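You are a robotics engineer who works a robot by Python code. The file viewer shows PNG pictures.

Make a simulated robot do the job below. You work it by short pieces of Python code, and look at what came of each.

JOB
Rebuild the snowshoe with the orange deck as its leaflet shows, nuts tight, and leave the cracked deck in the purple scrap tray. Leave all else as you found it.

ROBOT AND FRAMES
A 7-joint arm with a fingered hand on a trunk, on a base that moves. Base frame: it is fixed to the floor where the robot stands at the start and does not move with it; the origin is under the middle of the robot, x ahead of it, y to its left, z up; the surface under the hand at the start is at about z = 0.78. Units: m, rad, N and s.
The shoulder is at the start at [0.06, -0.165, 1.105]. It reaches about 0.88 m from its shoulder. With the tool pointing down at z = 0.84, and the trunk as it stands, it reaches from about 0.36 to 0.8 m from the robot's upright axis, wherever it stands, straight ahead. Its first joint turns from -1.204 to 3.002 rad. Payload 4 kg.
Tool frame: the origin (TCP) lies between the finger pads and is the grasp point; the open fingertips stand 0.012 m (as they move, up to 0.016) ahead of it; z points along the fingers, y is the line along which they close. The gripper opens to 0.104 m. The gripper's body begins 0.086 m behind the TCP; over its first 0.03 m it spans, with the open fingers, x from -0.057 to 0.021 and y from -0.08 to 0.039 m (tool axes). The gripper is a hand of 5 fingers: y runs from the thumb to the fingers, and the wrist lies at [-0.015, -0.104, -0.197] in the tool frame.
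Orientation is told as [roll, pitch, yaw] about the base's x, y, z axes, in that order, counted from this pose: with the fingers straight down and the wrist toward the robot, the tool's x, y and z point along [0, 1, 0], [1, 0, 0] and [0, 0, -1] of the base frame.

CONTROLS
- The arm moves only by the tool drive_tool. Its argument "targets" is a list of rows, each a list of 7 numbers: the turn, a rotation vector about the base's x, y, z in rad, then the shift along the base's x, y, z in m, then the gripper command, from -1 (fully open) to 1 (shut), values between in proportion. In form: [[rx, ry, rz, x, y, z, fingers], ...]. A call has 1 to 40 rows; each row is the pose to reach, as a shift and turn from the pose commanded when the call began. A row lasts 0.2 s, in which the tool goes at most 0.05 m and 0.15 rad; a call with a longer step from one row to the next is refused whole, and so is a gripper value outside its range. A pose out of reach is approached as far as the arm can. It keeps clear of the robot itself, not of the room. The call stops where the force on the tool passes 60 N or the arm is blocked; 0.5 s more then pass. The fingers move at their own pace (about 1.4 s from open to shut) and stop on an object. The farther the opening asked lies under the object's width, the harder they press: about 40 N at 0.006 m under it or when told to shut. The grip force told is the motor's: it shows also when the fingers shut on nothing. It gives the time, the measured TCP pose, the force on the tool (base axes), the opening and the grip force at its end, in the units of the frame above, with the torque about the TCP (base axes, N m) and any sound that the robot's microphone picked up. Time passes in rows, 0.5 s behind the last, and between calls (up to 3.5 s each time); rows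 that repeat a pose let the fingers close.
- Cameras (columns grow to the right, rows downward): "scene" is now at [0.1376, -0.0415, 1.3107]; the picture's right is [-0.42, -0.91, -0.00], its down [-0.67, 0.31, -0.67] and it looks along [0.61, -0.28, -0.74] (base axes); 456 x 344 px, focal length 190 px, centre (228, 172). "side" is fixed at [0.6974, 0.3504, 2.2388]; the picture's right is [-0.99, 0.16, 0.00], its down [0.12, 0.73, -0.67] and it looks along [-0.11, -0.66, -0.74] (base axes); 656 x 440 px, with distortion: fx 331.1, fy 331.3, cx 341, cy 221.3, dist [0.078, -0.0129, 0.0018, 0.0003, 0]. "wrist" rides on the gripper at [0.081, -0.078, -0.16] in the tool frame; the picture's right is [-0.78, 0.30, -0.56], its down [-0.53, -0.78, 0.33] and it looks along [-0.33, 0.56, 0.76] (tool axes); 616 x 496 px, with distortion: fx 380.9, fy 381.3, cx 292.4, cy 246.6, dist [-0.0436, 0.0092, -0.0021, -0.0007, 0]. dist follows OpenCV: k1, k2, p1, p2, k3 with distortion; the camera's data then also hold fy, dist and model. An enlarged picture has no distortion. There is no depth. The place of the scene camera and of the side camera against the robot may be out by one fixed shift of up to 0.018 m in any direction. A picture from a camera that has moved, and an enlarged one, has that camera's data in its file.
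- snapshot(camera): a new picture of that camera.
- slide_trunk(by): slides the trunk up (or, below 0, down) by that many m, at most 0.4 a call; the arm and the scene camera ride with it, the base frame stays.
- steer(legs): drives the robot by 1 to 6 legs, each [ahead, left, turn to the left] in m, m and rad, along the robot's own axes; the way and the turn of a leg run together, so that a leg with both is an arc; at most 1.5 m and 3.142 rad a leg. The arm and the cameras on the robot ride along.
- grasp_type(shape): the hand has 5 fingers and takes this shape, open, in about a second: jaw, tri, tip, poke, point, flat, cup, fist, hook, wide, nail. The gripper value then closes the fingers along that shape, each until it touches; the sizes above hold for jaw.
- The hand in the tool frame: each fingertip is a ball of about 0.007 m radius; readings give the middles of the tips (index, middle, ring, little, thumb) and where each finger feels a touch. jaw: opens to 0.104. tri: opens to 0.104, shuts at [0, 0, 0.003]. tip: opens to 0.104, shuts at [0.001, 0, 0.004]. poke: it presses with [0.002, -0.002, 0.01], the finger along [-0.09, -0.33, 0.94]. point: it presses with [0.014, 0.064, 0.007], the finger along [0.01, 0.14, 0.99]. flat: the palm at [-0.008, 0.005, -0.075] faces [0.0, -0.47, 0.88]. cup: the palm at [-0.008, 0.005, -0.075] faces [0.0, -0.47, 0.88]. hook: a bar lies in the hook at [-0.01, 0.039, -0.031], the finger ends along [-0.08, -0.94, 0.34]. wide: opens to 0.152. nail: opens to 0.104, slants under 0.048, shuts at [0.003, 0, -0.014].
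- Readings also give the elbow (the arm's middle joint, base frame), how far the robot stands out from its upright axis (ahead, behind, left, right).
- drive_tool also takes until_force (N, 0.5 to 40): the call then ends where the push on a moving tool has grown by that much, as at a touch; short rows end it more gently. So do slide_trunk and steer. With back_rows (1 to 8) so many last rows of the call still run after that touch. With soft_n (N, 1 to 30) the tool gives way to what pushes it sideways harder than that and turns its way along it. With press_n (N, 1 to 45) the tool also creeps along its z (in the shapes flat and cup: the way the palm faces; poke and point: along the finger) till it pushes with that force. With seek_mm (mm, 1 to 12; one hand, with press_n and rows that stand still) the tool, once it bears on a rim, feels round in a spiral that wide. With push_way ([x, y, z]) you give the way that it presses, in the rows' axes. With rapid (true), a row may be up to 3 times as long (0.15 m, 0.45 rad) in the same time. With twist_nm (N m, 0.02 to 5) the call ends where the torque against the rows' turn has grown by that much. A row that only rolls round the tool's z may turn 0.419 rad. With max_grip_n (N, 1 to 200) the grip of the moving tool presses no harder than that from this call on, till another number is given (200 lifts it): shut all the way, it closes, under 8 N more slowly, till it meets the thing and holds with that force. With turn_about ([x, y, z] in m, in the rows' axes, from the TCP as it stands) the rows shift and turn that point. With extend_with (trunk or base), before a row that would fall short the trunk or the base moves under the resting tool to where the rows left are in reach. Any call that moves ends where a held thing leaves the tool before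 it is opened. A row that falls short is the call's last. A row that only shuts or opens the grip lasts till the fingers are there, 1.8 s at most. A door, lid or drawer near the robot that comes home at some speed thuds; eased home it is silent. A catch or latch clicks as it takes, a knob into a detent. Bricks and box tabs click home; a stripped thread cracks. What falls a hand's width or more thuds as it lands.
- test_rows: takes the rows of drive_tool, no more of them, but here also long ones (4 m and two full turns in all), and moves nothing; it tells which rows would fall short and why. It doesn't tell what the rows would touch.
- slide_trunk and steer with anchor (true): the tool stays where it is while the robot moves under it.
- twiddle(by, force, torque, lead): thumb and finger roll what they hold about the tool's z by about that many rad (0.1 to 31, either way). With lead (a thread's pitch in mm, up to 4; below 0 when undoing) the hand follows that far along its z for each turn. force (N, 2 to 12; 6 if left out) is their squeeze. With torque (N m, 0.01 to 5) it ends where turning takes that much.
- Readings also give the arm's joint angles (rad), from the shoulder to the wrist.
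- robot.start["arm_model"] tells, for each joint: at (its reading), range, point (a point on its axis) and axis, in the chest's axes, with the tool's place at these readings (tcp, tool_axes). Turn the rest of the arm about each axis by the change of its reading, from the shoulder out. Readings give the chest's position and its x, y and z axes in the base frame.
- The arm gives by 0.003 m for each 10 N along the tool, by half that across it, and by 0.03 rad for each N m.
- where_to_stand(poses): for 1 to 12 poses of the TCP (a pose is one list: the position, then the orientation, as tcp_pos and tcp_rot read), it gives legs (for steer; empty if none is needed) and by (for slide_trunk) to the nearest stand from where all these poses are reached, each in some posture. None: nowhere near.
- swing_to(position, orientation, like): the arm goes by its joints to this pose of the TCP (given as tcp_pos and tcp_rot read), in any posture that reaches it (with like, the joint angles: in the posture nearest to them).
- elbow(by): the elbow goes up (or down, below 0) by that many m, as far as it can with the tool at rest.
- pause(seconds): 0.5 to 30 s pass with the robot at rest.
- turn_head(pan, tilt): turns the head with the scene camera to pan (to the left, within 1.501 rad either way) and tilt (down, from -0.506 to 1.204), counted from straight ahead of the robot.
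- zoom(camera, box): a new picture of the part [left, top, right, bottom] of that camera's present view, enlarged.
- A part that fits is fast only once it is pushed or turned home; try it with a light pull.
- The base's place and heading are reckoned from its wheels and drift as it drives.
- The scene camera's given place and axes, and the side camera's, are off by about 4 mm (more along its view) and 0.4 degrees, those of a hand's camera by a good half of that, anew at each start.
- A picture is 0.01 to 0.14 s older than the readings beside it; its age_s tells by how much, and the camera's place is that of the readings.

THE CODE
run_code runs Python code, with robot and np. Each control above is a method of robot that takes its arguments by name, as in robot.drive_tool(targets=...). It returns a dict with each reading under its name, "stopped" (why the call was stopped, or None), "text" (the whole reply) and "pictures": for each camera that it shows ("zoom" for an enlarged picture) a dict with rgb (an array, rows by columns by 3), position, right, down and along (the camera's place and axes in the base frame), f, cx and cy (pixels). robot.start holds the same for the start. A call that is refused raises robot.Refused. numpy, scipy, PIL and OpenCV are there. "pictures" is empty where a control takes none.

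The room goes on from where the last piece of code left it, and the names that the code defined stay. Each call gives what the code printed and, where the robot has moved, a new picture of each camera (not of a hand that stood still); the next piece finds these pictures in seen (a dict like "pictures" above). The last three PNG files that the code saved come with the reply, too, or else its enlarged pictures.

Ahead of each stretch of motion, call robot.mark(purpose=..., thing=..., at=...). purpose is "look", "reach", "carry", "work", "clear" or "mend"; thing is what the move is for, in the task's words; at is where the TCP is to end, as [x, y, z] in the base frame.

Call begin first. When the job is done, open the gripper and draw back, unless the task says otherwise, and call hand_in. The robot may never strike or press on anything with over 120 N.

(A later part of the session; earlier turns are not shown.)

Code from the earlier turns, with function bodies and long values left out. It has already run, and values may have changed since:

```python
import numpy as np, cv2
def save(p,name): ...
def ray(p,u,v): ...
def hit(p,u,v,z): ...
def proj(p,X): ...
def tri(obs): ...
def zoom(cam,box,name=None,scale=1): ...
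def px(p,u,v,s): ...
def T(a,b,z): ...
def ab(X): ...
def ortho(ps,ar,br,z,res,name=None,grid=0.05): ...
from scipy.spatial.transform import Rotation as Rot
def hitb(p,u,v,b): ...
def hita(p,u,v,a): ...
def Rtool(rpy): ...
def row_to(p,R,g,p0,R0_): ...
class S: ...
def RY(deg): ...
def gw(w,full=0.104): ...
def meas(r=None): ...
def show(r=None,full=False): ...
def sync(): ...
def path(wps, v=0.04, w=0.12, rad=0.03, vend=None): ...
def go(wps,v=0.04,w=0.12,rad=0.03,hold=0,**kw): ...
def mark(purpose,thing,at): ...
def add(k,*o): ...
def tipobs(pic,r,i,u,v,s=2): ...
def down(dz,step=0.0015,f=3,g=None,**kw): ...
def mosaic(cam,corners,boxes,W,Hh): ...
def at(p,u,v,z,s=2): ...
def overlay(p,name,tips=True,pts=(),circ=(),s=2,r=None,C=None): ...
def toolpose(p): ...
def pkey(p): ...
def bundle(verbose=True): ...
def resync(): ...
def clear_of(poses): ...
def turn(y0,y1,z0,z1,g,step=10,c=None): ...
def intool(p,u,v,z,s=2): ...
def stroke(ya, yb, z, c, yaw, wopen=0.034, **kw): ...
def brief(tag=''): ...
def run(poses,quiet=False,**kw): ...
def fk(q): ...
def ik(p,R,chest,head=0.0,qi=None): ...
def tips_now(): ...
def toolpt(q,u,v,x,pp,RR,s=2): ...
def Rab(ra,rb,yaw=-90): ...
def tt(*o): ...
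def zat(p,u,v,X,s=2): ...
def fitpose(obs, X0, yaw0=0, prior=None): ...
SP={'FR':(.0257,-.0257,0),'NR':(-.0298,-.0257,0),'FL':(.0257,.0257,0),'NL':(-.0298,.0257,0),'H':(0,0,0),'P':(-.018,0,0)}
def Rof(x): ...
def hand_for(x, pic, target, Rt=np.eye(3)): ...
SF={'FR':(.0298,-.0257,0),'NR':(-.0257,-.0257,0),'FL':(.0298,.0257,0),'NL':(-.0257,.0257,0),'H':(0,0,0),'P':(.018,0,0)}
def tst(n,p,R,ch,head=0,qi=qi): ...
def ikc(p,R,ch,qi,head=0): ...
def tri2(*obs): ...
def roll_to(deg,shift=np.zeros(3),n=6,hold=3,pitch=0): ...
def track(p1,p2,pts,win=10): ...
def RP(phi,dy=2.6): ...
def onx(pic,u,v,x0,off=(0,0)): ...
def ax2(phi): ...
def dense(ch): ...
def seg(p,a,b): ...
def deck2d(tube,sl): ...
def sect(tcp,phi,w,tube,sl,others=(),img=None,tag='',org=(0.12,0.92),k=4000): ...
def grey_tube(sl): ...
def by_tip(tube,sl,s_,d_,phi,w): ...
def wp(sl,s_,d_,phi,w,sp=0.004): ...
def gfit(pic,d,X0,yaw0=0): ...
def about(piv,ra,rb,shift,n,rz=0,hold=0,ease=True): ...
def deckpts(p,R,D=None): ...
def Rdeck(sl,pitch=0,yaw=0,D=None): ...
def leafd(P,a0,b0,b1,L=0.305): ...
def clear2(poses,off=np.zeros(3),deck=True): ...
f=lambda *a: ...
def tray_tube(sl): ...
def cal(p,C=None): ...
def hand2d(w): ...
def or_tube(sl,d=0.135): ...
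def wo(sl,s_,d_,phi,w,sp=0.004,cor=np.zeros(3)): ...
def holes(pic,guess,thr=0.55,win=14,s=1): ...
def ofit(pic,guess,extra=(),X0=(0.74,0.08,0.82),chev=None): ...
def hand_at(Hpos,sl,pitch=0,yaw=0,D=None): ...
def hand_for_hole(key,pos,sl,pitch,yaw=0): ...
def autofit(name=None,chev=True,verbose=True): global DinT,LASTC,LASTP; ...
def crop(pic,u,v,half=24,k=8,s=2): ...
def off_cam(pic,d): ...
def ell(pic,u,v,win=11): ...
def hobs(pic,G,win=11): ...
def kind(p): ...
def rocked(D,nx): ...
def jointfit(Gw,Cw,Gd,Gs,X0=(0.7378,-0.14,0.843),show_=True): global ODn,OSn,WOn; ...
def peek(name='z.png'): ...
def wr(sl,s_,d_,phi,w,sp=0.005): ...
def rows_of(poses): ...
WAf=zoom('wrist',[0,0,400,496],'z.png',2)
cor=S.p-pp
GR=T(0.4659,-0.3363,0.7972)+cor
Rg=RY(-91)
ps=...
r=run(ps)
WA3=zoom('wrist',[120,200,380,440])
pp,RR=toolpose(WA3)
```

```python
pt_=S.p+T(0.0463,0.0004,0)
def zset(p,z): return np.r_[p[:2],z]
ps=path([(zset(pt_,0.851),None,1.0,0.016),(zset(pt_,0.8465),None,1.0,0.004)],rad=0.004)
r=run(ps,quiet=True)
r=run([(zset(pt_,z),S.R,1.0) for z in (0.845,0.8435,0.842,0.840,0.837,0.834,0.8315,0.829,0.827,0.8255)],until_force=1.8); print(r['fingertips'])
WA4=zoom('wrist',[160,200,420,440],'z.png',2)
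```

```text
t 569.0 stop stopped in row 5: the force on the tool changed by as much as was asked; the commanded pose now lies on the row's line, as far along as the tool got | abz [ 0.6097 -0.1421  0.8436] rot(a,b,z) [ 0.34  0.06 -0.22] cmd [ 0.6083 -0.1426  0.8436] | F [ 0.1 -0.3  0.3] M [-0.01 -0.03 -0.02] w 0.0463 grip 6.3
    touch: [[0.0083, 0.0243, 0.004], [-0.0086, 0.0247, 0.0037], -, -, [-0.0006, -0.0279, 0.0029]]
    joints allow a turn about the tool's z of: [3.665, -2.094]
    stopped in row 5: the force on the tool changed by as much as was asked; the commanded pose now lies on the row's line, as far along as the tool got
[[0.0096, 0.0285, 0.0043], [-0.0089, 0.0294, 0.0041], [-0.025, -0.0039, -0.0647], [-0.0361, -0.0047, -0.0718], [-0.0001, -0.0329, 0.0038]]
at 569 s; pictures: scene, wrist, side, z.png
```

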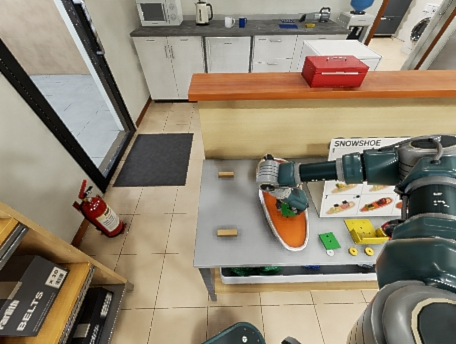

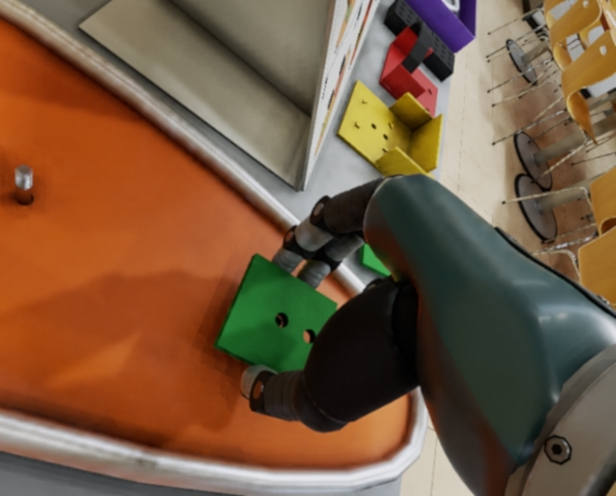

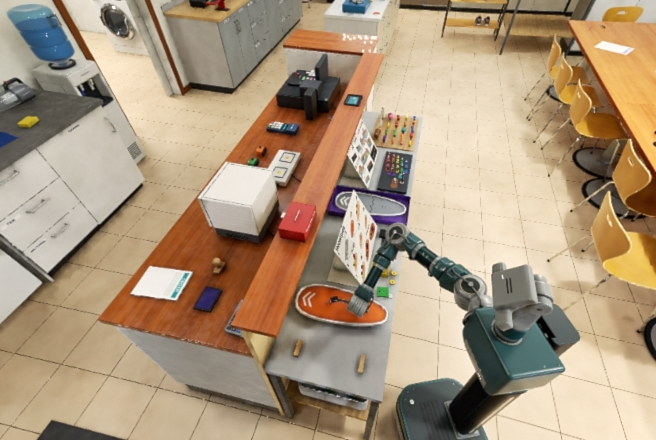

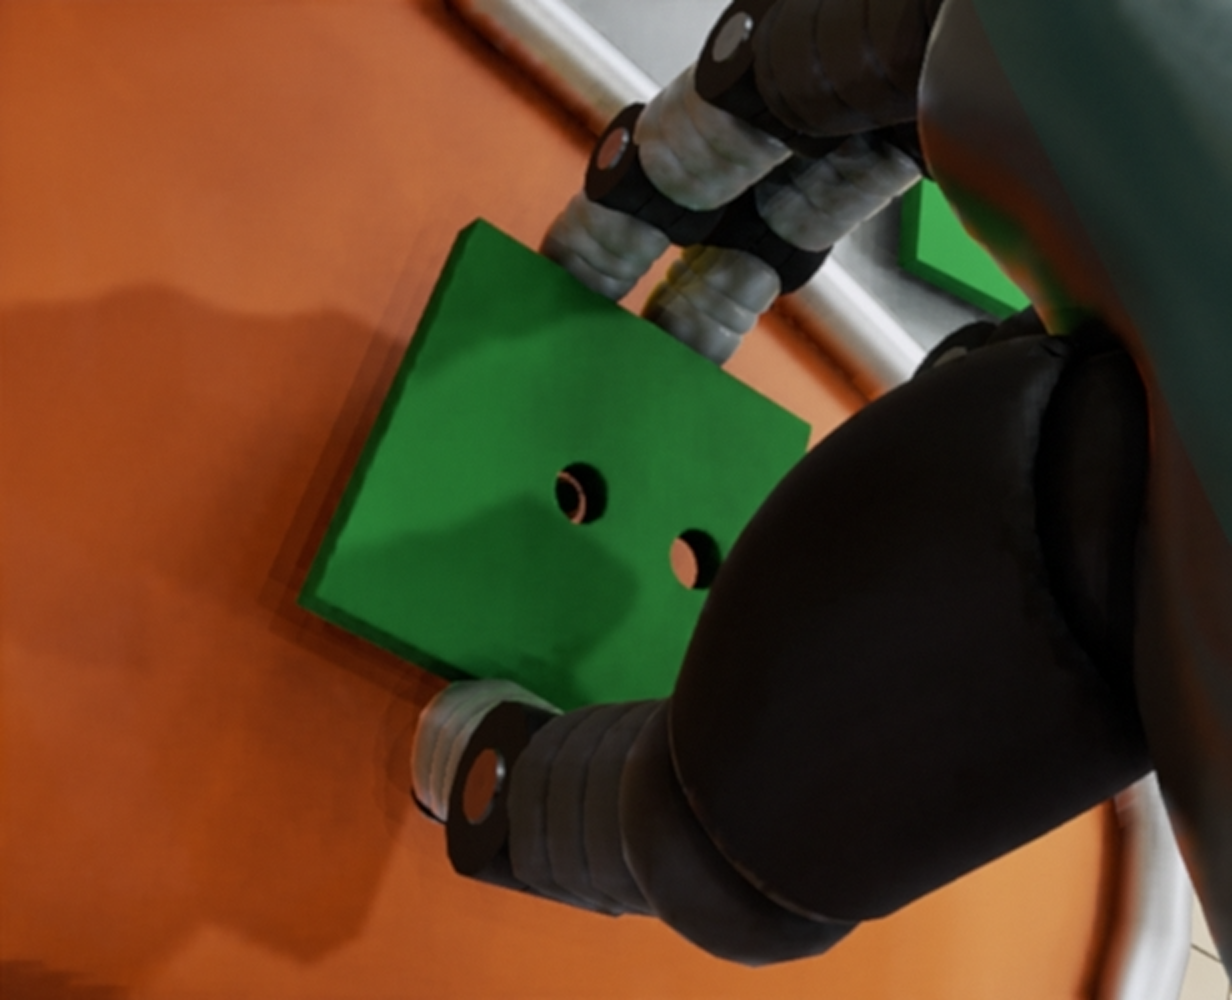

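```python
print(ab(S.p),S.g)
```

```text
[ 0.6083   -0.1426    0.843575] 1.0
at 569 s; pictures: none, as the robot has not moved
```

```python
mark('carry','rear green spacer',T(0.6083,-0.1426,0.8255))
r=down(S.p[2]-0.8255,step=0.003,f=3.5)
brief()
p=zoom('wrist',[120,200,380,440],'w.png',2)
```

```text
t 570.9 stop stopped in row 7: the force on the tool changed by as much as was asked; the commanded pose now lies on the row's line, as far along as the tool got | abz [ 0.6084 -0.1422  0.8309] rot(a,b,z) [ 0.34  0.06 -0.22] cmd [ 0.6083 -0.1426  0.8309] | F [-0.6 -0.2 -0.5] M [ 0.02  0.02 -0.05] w 0.0463 grip 5.7
    touch: [[0.01, 0.0243, 0.004], [-0.009, 0.024, 0.004], -, -, [0.0, -0.0282, 0.003]]
    joints allow a turn about the tool's z of: [3.665, -2.094]
    stopped in row 7: the force on the tool changed by as much as was asked; the commanded pose now lies on the row's line, as far along as the tool got
 570.9 stopped in row 7: the force on the tool changed by as much as was asked; the commanded pose now lies on the row's line, as far along as the tool got [ 0.6084 -0.1422  0.8309] F [-0.6 -0.2 -0.5] Mz -0.05 w 0.0463 g 5.7 [[0.01, 0.0243, 0.004], [-0.009, 0.024, 0.004], None, None, [0.0, -0.0282, 0.003]]
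at 571 s; pictures: scene, wrist, side, w.png
```

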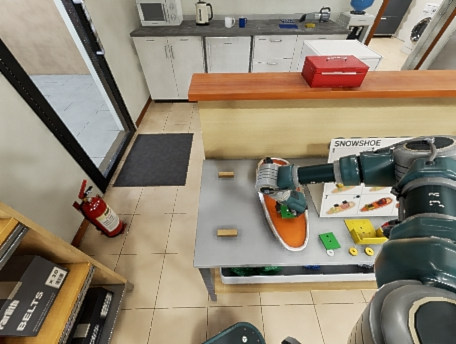

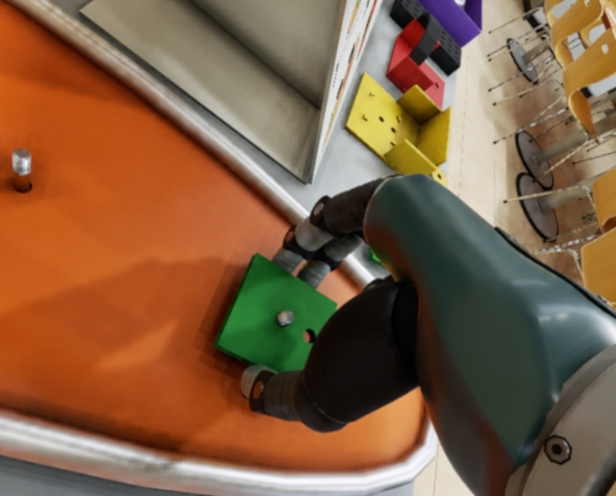

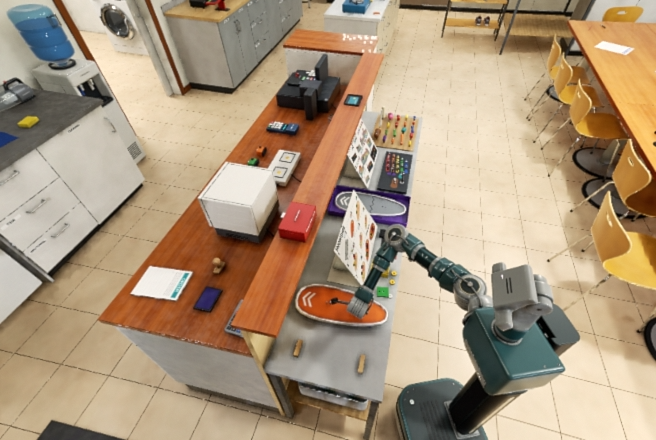

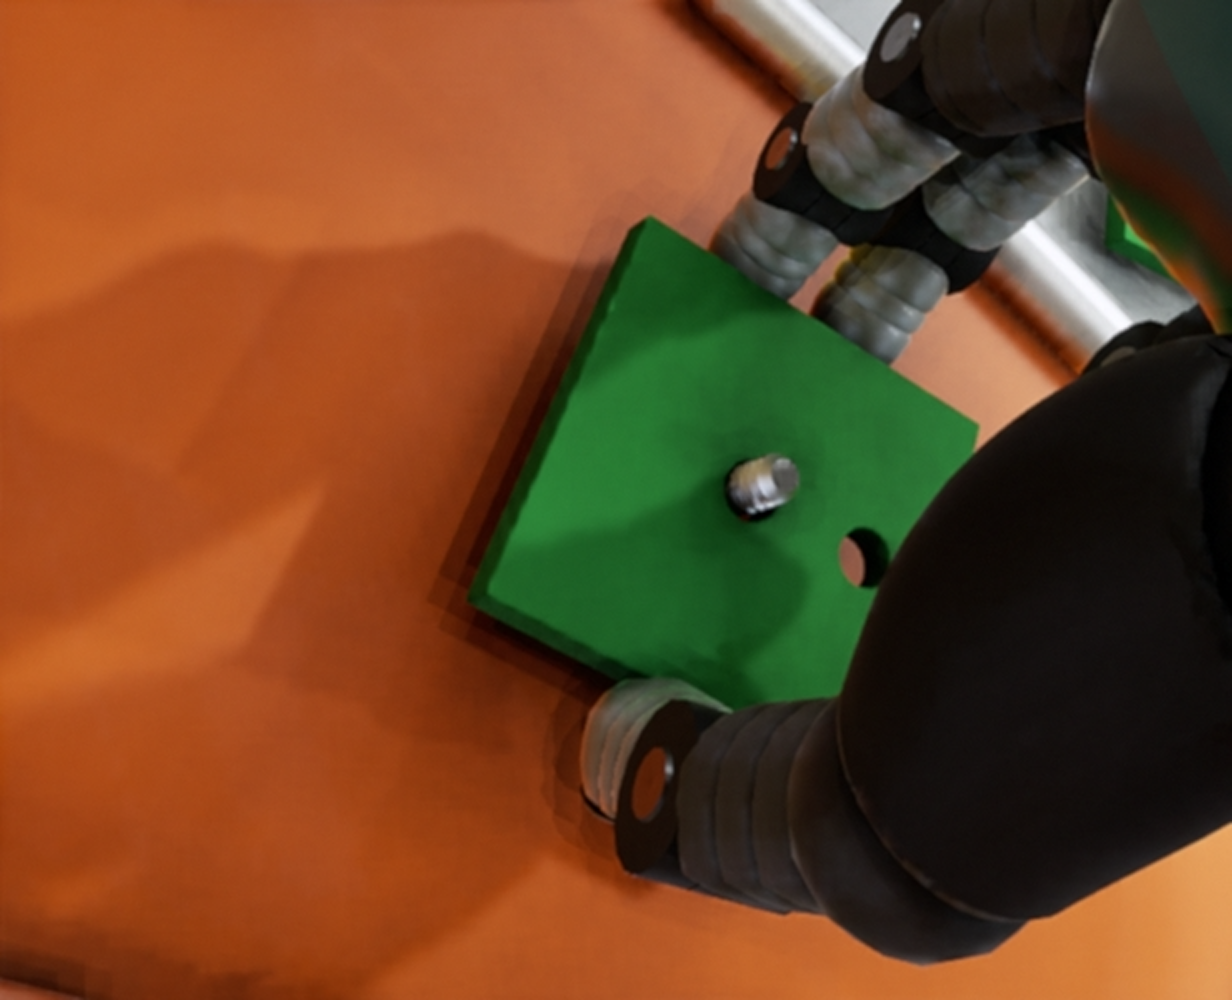

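```python
r=run([(zset(S.p,z),S.R,1.0) for z in (0.829,0.827,0.8255)],quiet=True); brief()
p=zoom('wrist',[120,200,380,440],'w.png',2)
```

```text
571.8 None [ 0.608  -0.1414  0.8276] F [-0.7 -0.1 -0.1] Mz -0.04 w 0.0463 g 5.5 [[0.009, 0.0237, 0.0037], [-0.0094, 0.024, 0.0032], None, None, [0.0005, -0.0278, 0.0033]]
at 572 s; pictures: scene, wrist, side, w.png
```

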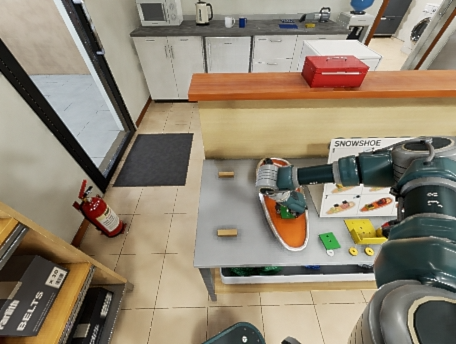

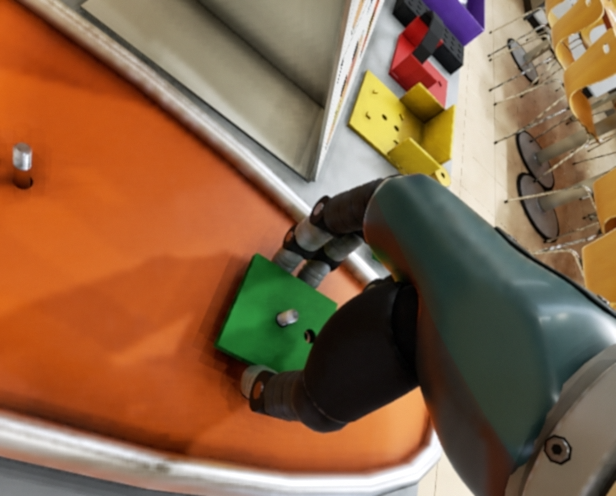

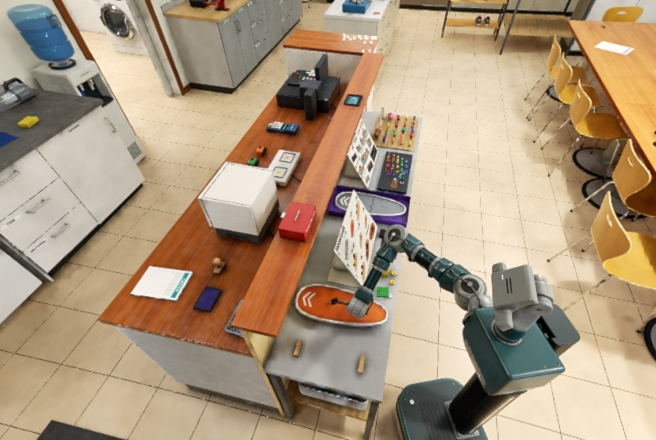

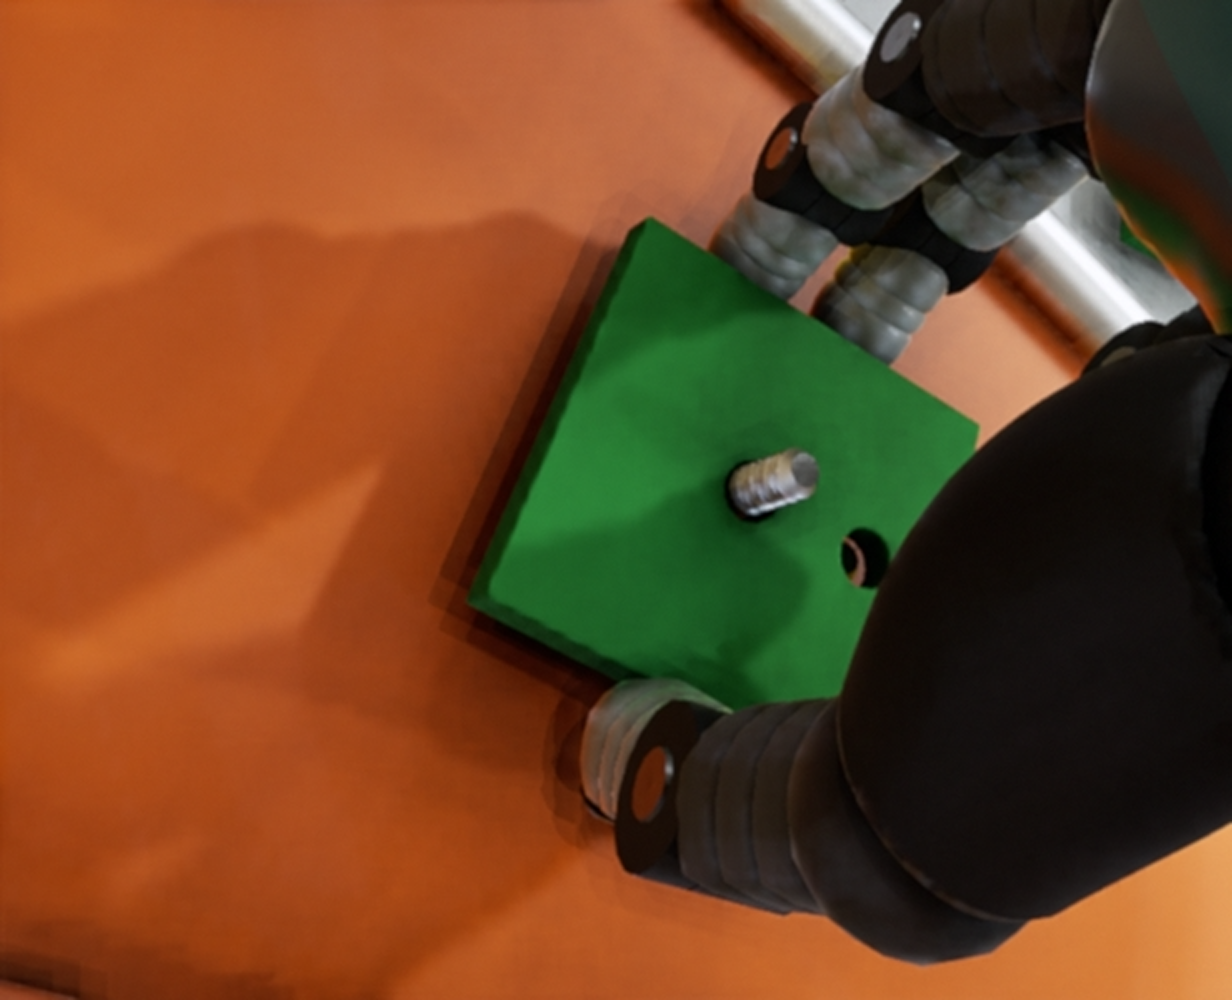

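```python
print(SF); print(SP)
mark('clear','rear green spacer',T(0.600,-0.150,0.862))
g=gw(0.062)
r=run([(S.p.copy(),S.R,g)]+path([(T(0.6083,-0.1426,0.848),RY(-90),g),(T(0.600,-0.150,0.862),RY(-90),g)],v=0.015)[0:0]+[(zset(S.p,0.831),S.R,g),(zset(S.p,0.845),S.R,g),(T(0.604,-0.146,0.858),S.R,g),(T(0.600,-0.150,0.862),S.R,g)],quiet=True); brief()
p=zoom('wrist',[100,200,380,460],'w0.png',2)
mark('reach','front green spacer',T(0.505,-0.275,0.818))
r=go([(T(0.52,-0.255,0.862),RY(-82),g),(T(0.505,-0.275,0.845),RY(-80.5),g),(T(0.505,-0.275,0.818),RY(-80.5),g,0.02)],quiet=True); brief()
H2=zoom('wrist',[160,200,420,440],'w.png',2)
```

```text
{'FR': (0.0298, -0.0257, 0), 'NR': (-0.0257, -0.0257, 0), 'FL': (0.0298, 0.0257, 0), 'NL': (-0.0257, 0.0257, 0), 'H': (0, 0, 0), 'P': (0.018, 0, 0)}
{'FR': (0.0257, -0.0257, 0), 'NR': (-0.0298, -0.0257, 0), 'FL': (0.0257, 0.0257, 0), 'NL': (-0.0298, 0.0257, 0), 'H': (0, 0, 0), 'P': (-0.018, 0, 0)}
 574.0 None [ 0.6003 -0.1496  0.8641] F [-0.4 -0.1 -0.4] Mz -0.01 w 0.062 g 0.0 None 
 576.4 None [ 0.5031 -0.2745  0.8196] F [-0.5  0.7 -0.7] Mz 0.0 w 0.062 g 0.1 None
at 576 s; pictures: scene, wrist, side, w0.png, w.png
```

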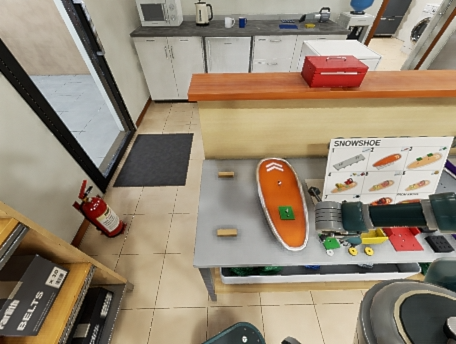

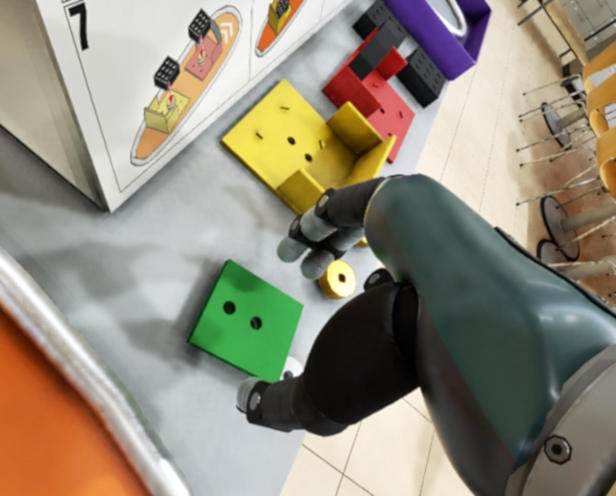

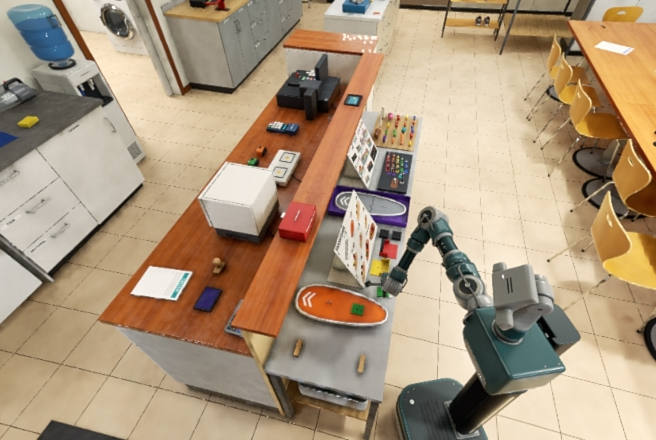

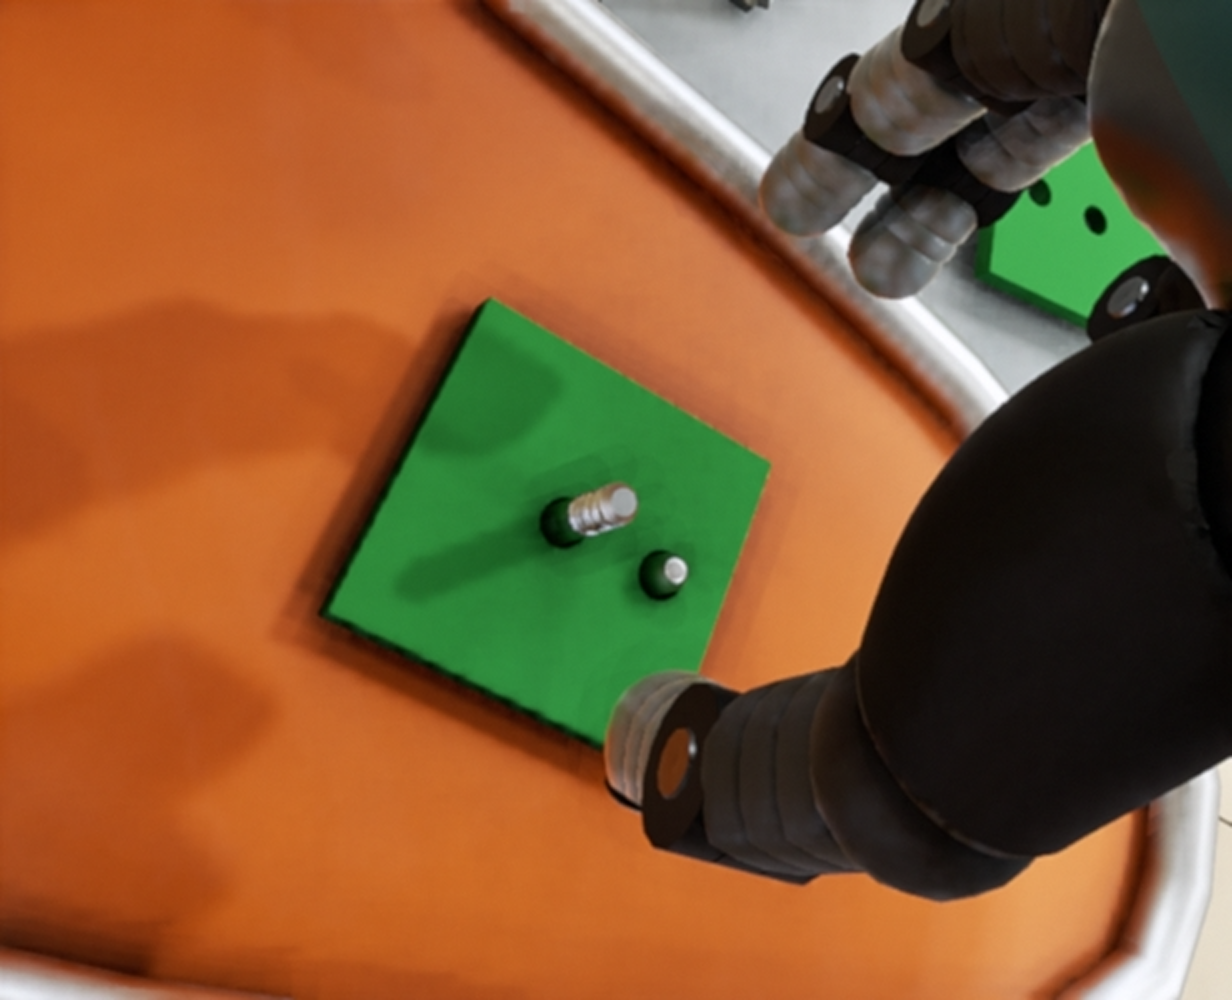

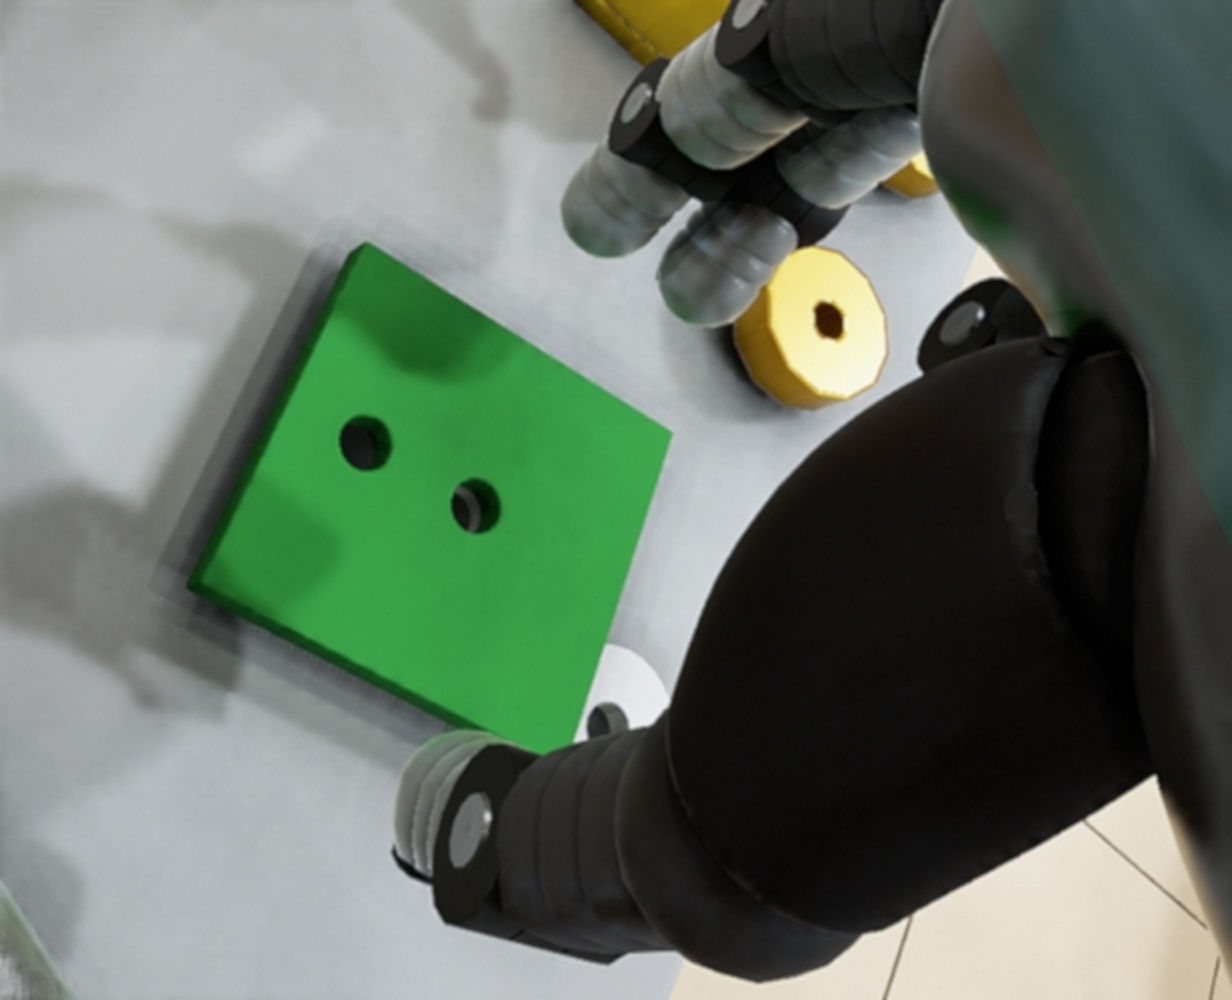

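```python
cor=S.p-toolpose(H2)[0]; print('cor',np.round(ab(cor),4))
x=fitpose([(H2,368,243,2,SF['FR']),(H2,672,433,2,SF['NR']),(H2,201,584,2,SF['FL']),(H2,475,505,2,SF['H']),(H2,365,443,2,SF['P'])],[0.504,-0.275,0.792],9.5)
print(f(H2,475,505,0.792),f(H2,365,443,0.792))
print('nut2',f(H2,829,320,0.7918),'washer2',f(H2,607,722,0.7865))
print('rear stud',f(p,622,500,0.8385),f(p,675,570,0.8227))
print(np.round(ab(Rot.from_matrix(toolpose(H2)[1]@S.R.T).as_rotvec())*57.3,2))
```

```text
cor [ 0.0016 -0.0015 -0.0001]
origin [ 0.5048 -0.275   0.7895] tilt a,b / yaw [-1.37 -0.19  9.88] rms mm 0.11
[ 0.5057 -0.274   0.792 ] [ 0.5233 -0.2709  0.792 ]
nut2 [ 0.4688 -0.3407  0.7918] washer2 [ 0.4705 -0.264   0.7865]
rear stud [ 0.6082 -0.1402  0.8385] [ 0.5896 -0.1403  0.8227]
[0.29 0.33 0.09]
at 576 s; pictures: none, as the robot has not moved
```

```python
Rg=RY(-80.2); P=T(0.508,-0.277,0.7928)
mark('reach','front green spacer',P)
r=go([(zset(P,0.803),Rg,g,0.01),(P,Rg,g,0.005)],quiet=True); brief()
r=run([(P,Rg,1.0)],quiet=True,max_grip_n=6); brief()
mark('carry','front green spacer',zset(P,0.812))
r=run([(zset(P,z),Rg,1.0) for z in (0.795,0.800,0.806,0.812)],quiet=True); brief()
H3=zoom('wrist',[120,200,380,440],'w.png',2)
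```

```text
577.8 None [ 0.5089 -0.2774  0.7934] F [ 0.1 -1.2  0. ] Mz 0.03 w 0.062 g 0.0 None 
 578.9 None [ 0.5088 -0.2774  0.7935] F [0.  0.  0.3] Mz 0.0 w 0.0477 g 6.4 [[0.009, 0.0257, 0.0037], [-0.0096, 0.0244, 0.0037], None, None, [0.0003, -0.027, 0.0029]] 
 580.1 None [ 0.5085 -0.2773  0.813 ] F [ 0.6 -0.5 -0.1] Mz 0.05 w 0.0466 g 5.7 [[0.0097, 0.0249, 0.0046], [-0.0078, 0.0253, 0.0038], None, None, [-0.0006, -0.0266, 0.0035]]
at 580 s; pictures: scene, wrist, side, w.png
```

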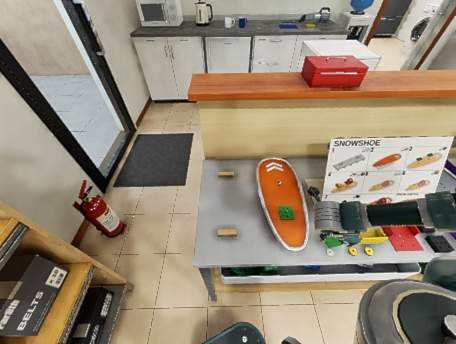

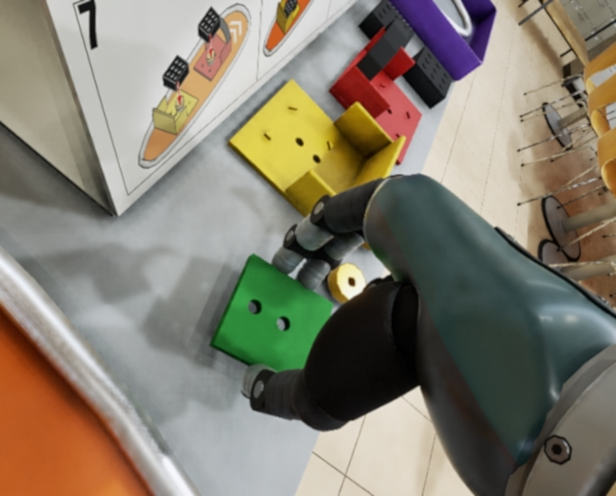

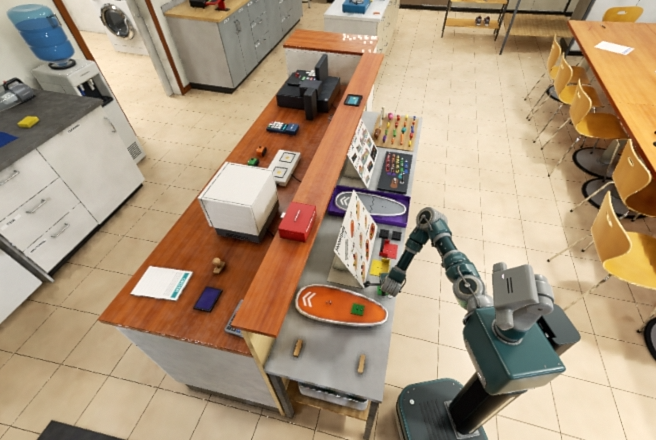

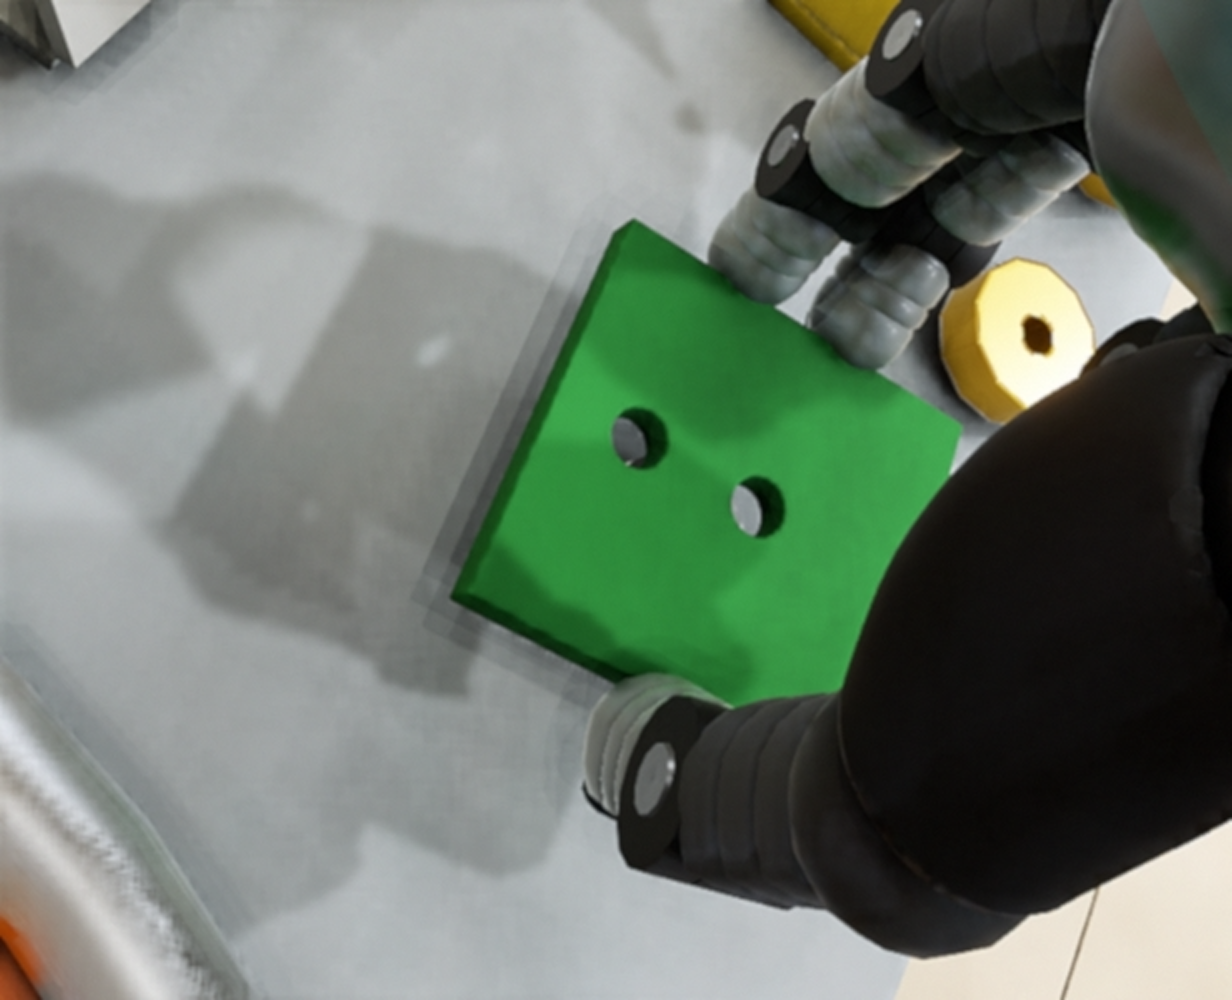

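```python
Q=T(0.692,-0.1425,0.853)
mark('carry','front green spacer',Q)
r=go([(T(0.512,-0.268,0.858),Rg,1.0,0.02),(T(0.575,-0.17,0.866),RY(-88),1.0,0.035),(T(0.65,-0.1425,0.862),RY(-90),1.0,0.035),(Q,RY(-90),1.0,0.02)],quiet=True,hold=1); brief()
H4=zoom('wrist',[120,200,380,440],'w.png',2)
```

```text
583.3 None [ 0.6921 -0.1411  0.8527] F [-0.5 -0.4 -0.2] Mz 0.01 w 0.0466 g 6.4 [[0.0085, 0.0249, 0.0043], [-0.0083, 0.0247, 0.0041], None, None, [-0.0009, -0.0271, 0.0024]]
at 583 s; pictures: scene, wrist, side, w.png
```

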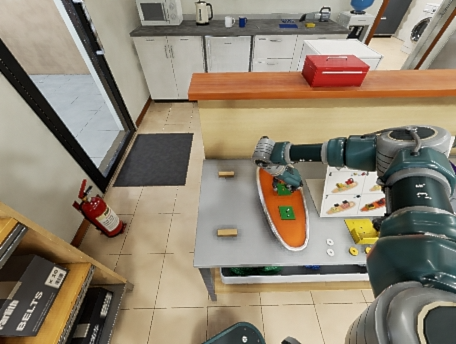

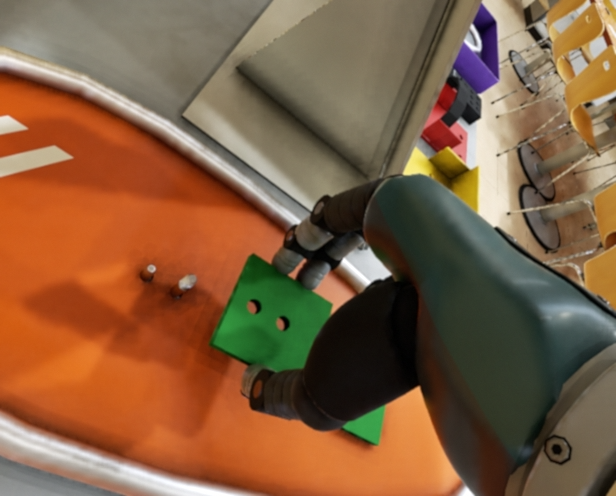

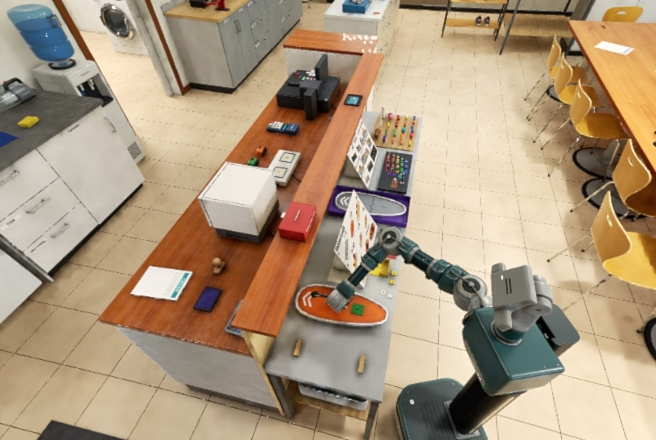

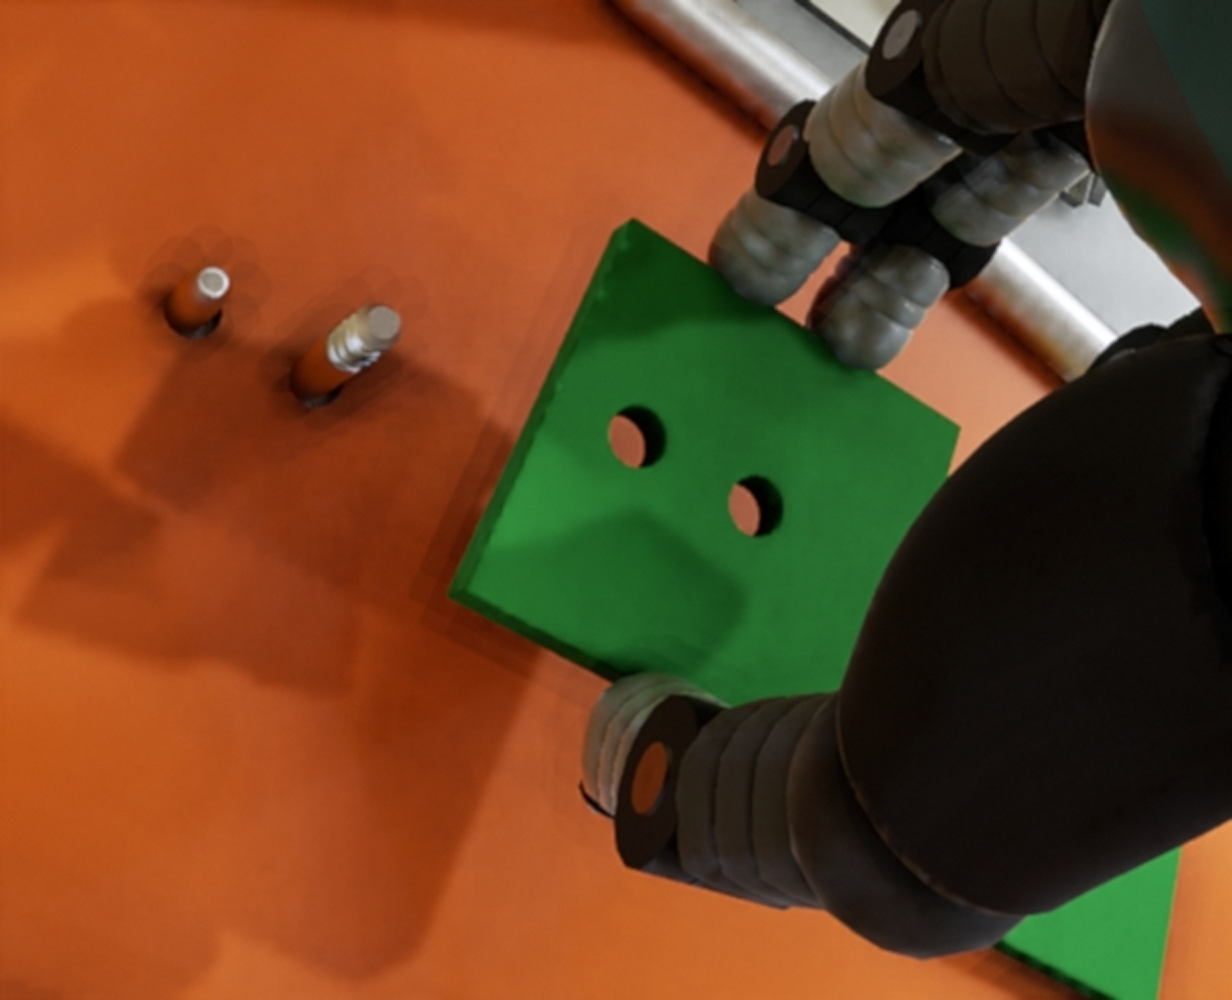

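```python
cor=S.p-toolpose(H4)[0]; print('cor',np.round(ab(cor),4),'tool',np.round(ab(toolpose(H4)[0]),4))
x=fitpose([(H4,633,219,2,SF['FR']),(H4,960,428,2,SF['NR']),(H4,463,591,2,SF['FL']),(H4,755,505,2,SF['H']),(H4,636.5,436,2,SF['P'])],[0.69,-0.14,0.852],0)
for z in (0.850,0.851,0.852,0.853): print(z,f(H4,755,505,z),f(H4,636.5,436,z))
print('stud',f(H4,383,325,0.8385),'base',f(H4,316,381,0.8138),'pin',f(H4,212,281,0.8227),f(H4,194,311,0.8138))
```

```text
cor [ 0.0004 -0.0006 -0.0009] tool [ 0.6916 -0.1419  0.8539]
origin [ 0.6896 -0.1402  0.851 ] tilt a,b / yaw [-0.73  1.16  0.08] rms mm 0.115
0.85 [ 0.6891 -0.1409  0.85  ] [ 0.7073 -0.1407  0.85  ]
0.851 [ 0.6896 -0.1404  0.851 ] [ 0.7077 -0.1402  0.851 ]
0.852 [ 0.6901 -0.14    0.852 ] [ 0.7081 -0.1397  0.852 ]
0.853 [ 0.6906 -0.1395  0.853 ] [ 0.7085 -0.1393  0.853 ]
stud [ 0.7386 -0.1415  0.8385] base [ 0.7383 -0.1407  0.8138] pin [ 0.757  -0.1419  0.8227] [ 0.7562 -0.1408  0.8138]
at 583 s; pictures: none, as the robot has not moved
```

```python
Q=T(0.7407,-0.1433,0.8435)
mark('carry','front green spacer',zset(Q,0.8255))
r=go([(zset(Q,0.853),RY(-90),1.0,0.015),(zset(Q,0.849),RY(-90),1.0,0.004),(Q,RY(-90),1.0,0.002)],rad=0.004,quiet=True); brief()
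H5=zoom('wrist',[120,200,380,440],'w.png',2)
```

```text
585.3 None [ 0.7394 -0.1438  0.8442] F [-0.6  0.4  0. ] Mz 0.02 w 0.0466 g 6.0 [[0.0091, 0.0255, 0.0037], [-0.0076, 0.0252, 0.0037], None, None, [-0.0003, -0.0272, 0.0023]]
at 585 s; pictures: scene, wrist, side, w.png
```

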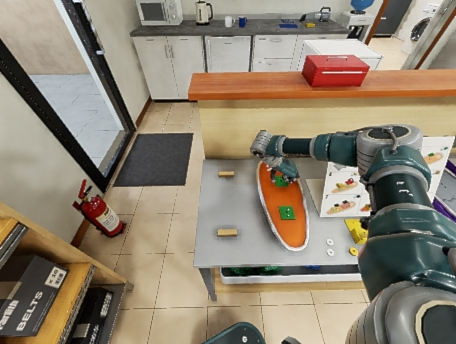

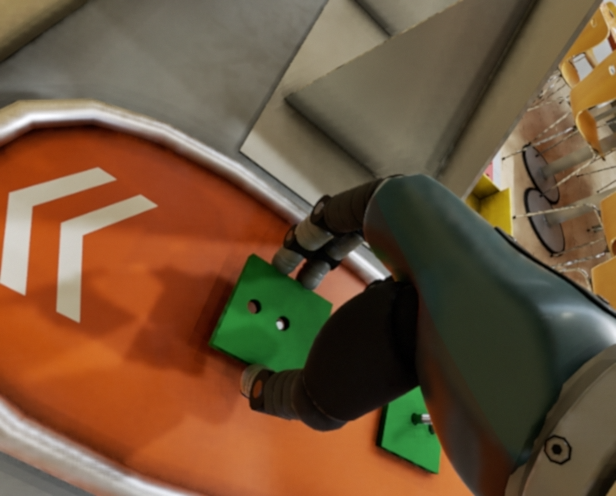

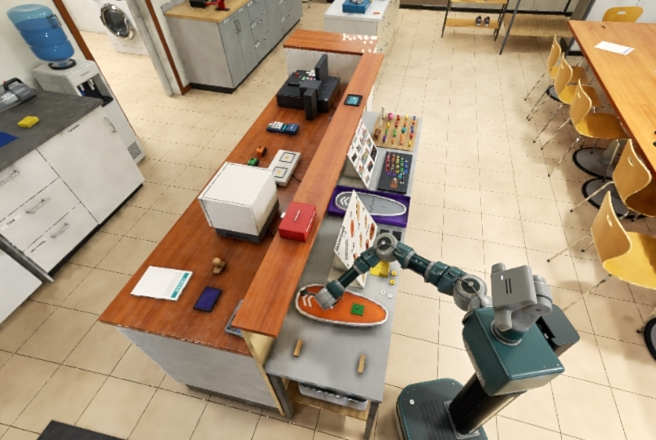

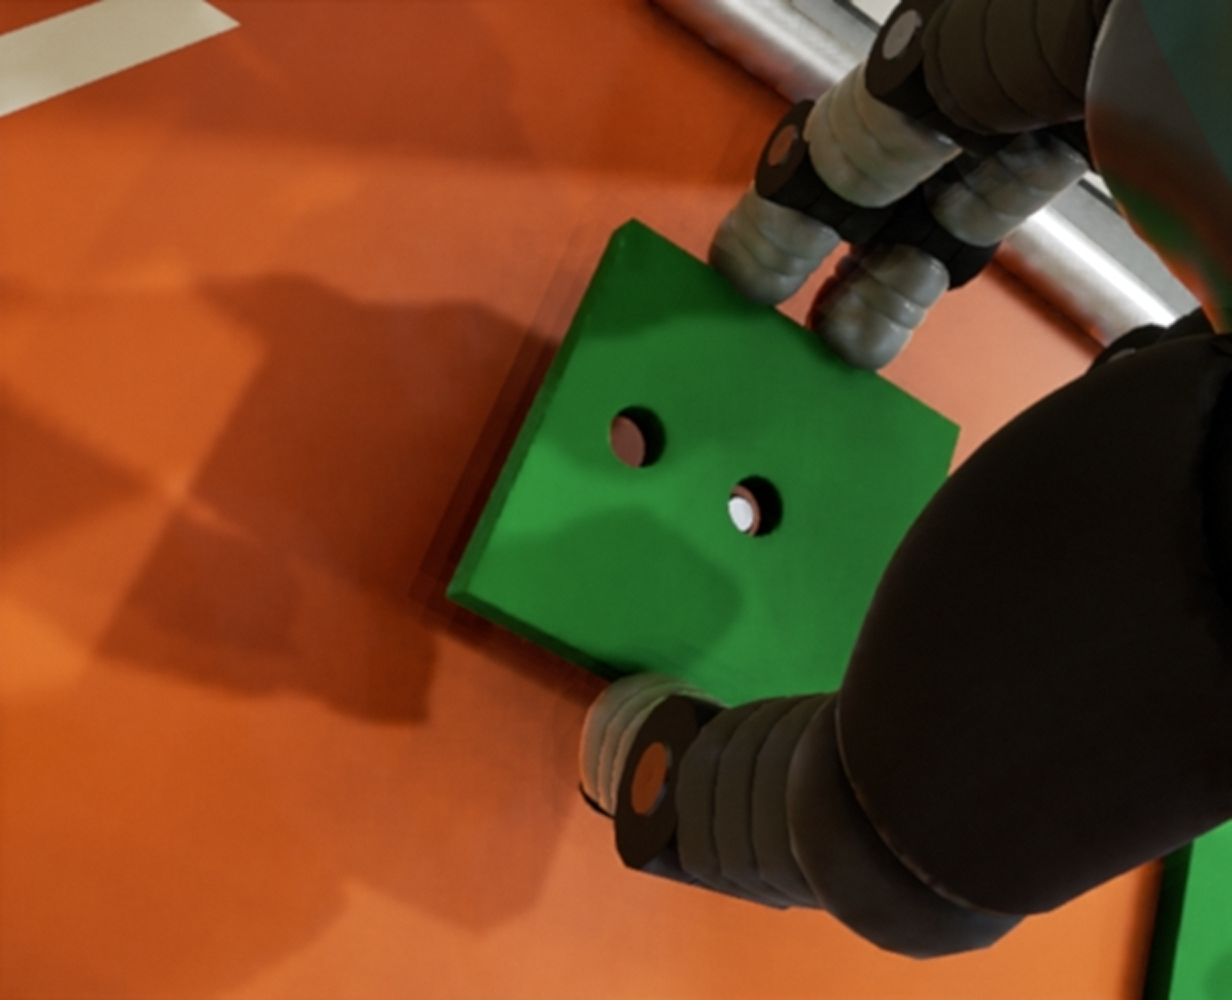

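```python
r=run([(zset(Q,z),S.R,1.0) for z in (0.842,0.839,0.836,0.833,0.830,0.8275,0.8258)],quiet=True); brief()
p=zoom('wrist',[120,200,380,440],'w0.png',1)
assert abs(r['ft_force'][2])<2.5
mark('clear','front green spacer',T(0.725,-0.145,0.865))
r=run([(S.p.copy(),S.R,g),(zset(S.p,0.831),S.R,g),(zset(S.p,0.845),S.R,g),(T(0.735,-0.144,0.859),S.R,g),(T(0.725,-0.145,0.865),S.R,g)],quiet=True); brief()
H6=zoom('wrist',[100,200,380,460],'w.png',2)
```

```text
587.2 None [ 0.7411 -0.1431  0.8266] F [ 0.7 -0.3  0.3] Mz -0.01 w 0.0466 g 6.2 [[0.0091, 0.0243, 0.004], [-0.0081, 0.0254, 0.0037], None, None, [0.0002, -0.027, 0.0038]] 
 589.5 None [ 0.7271 -0.1455  0.866 ] F [-0.1  0.6 -0.5] Mz -0.02 w 0.062 g 0.0 None
at 589 s; pictures: scene, wrist, side, w0.png, w.png
```

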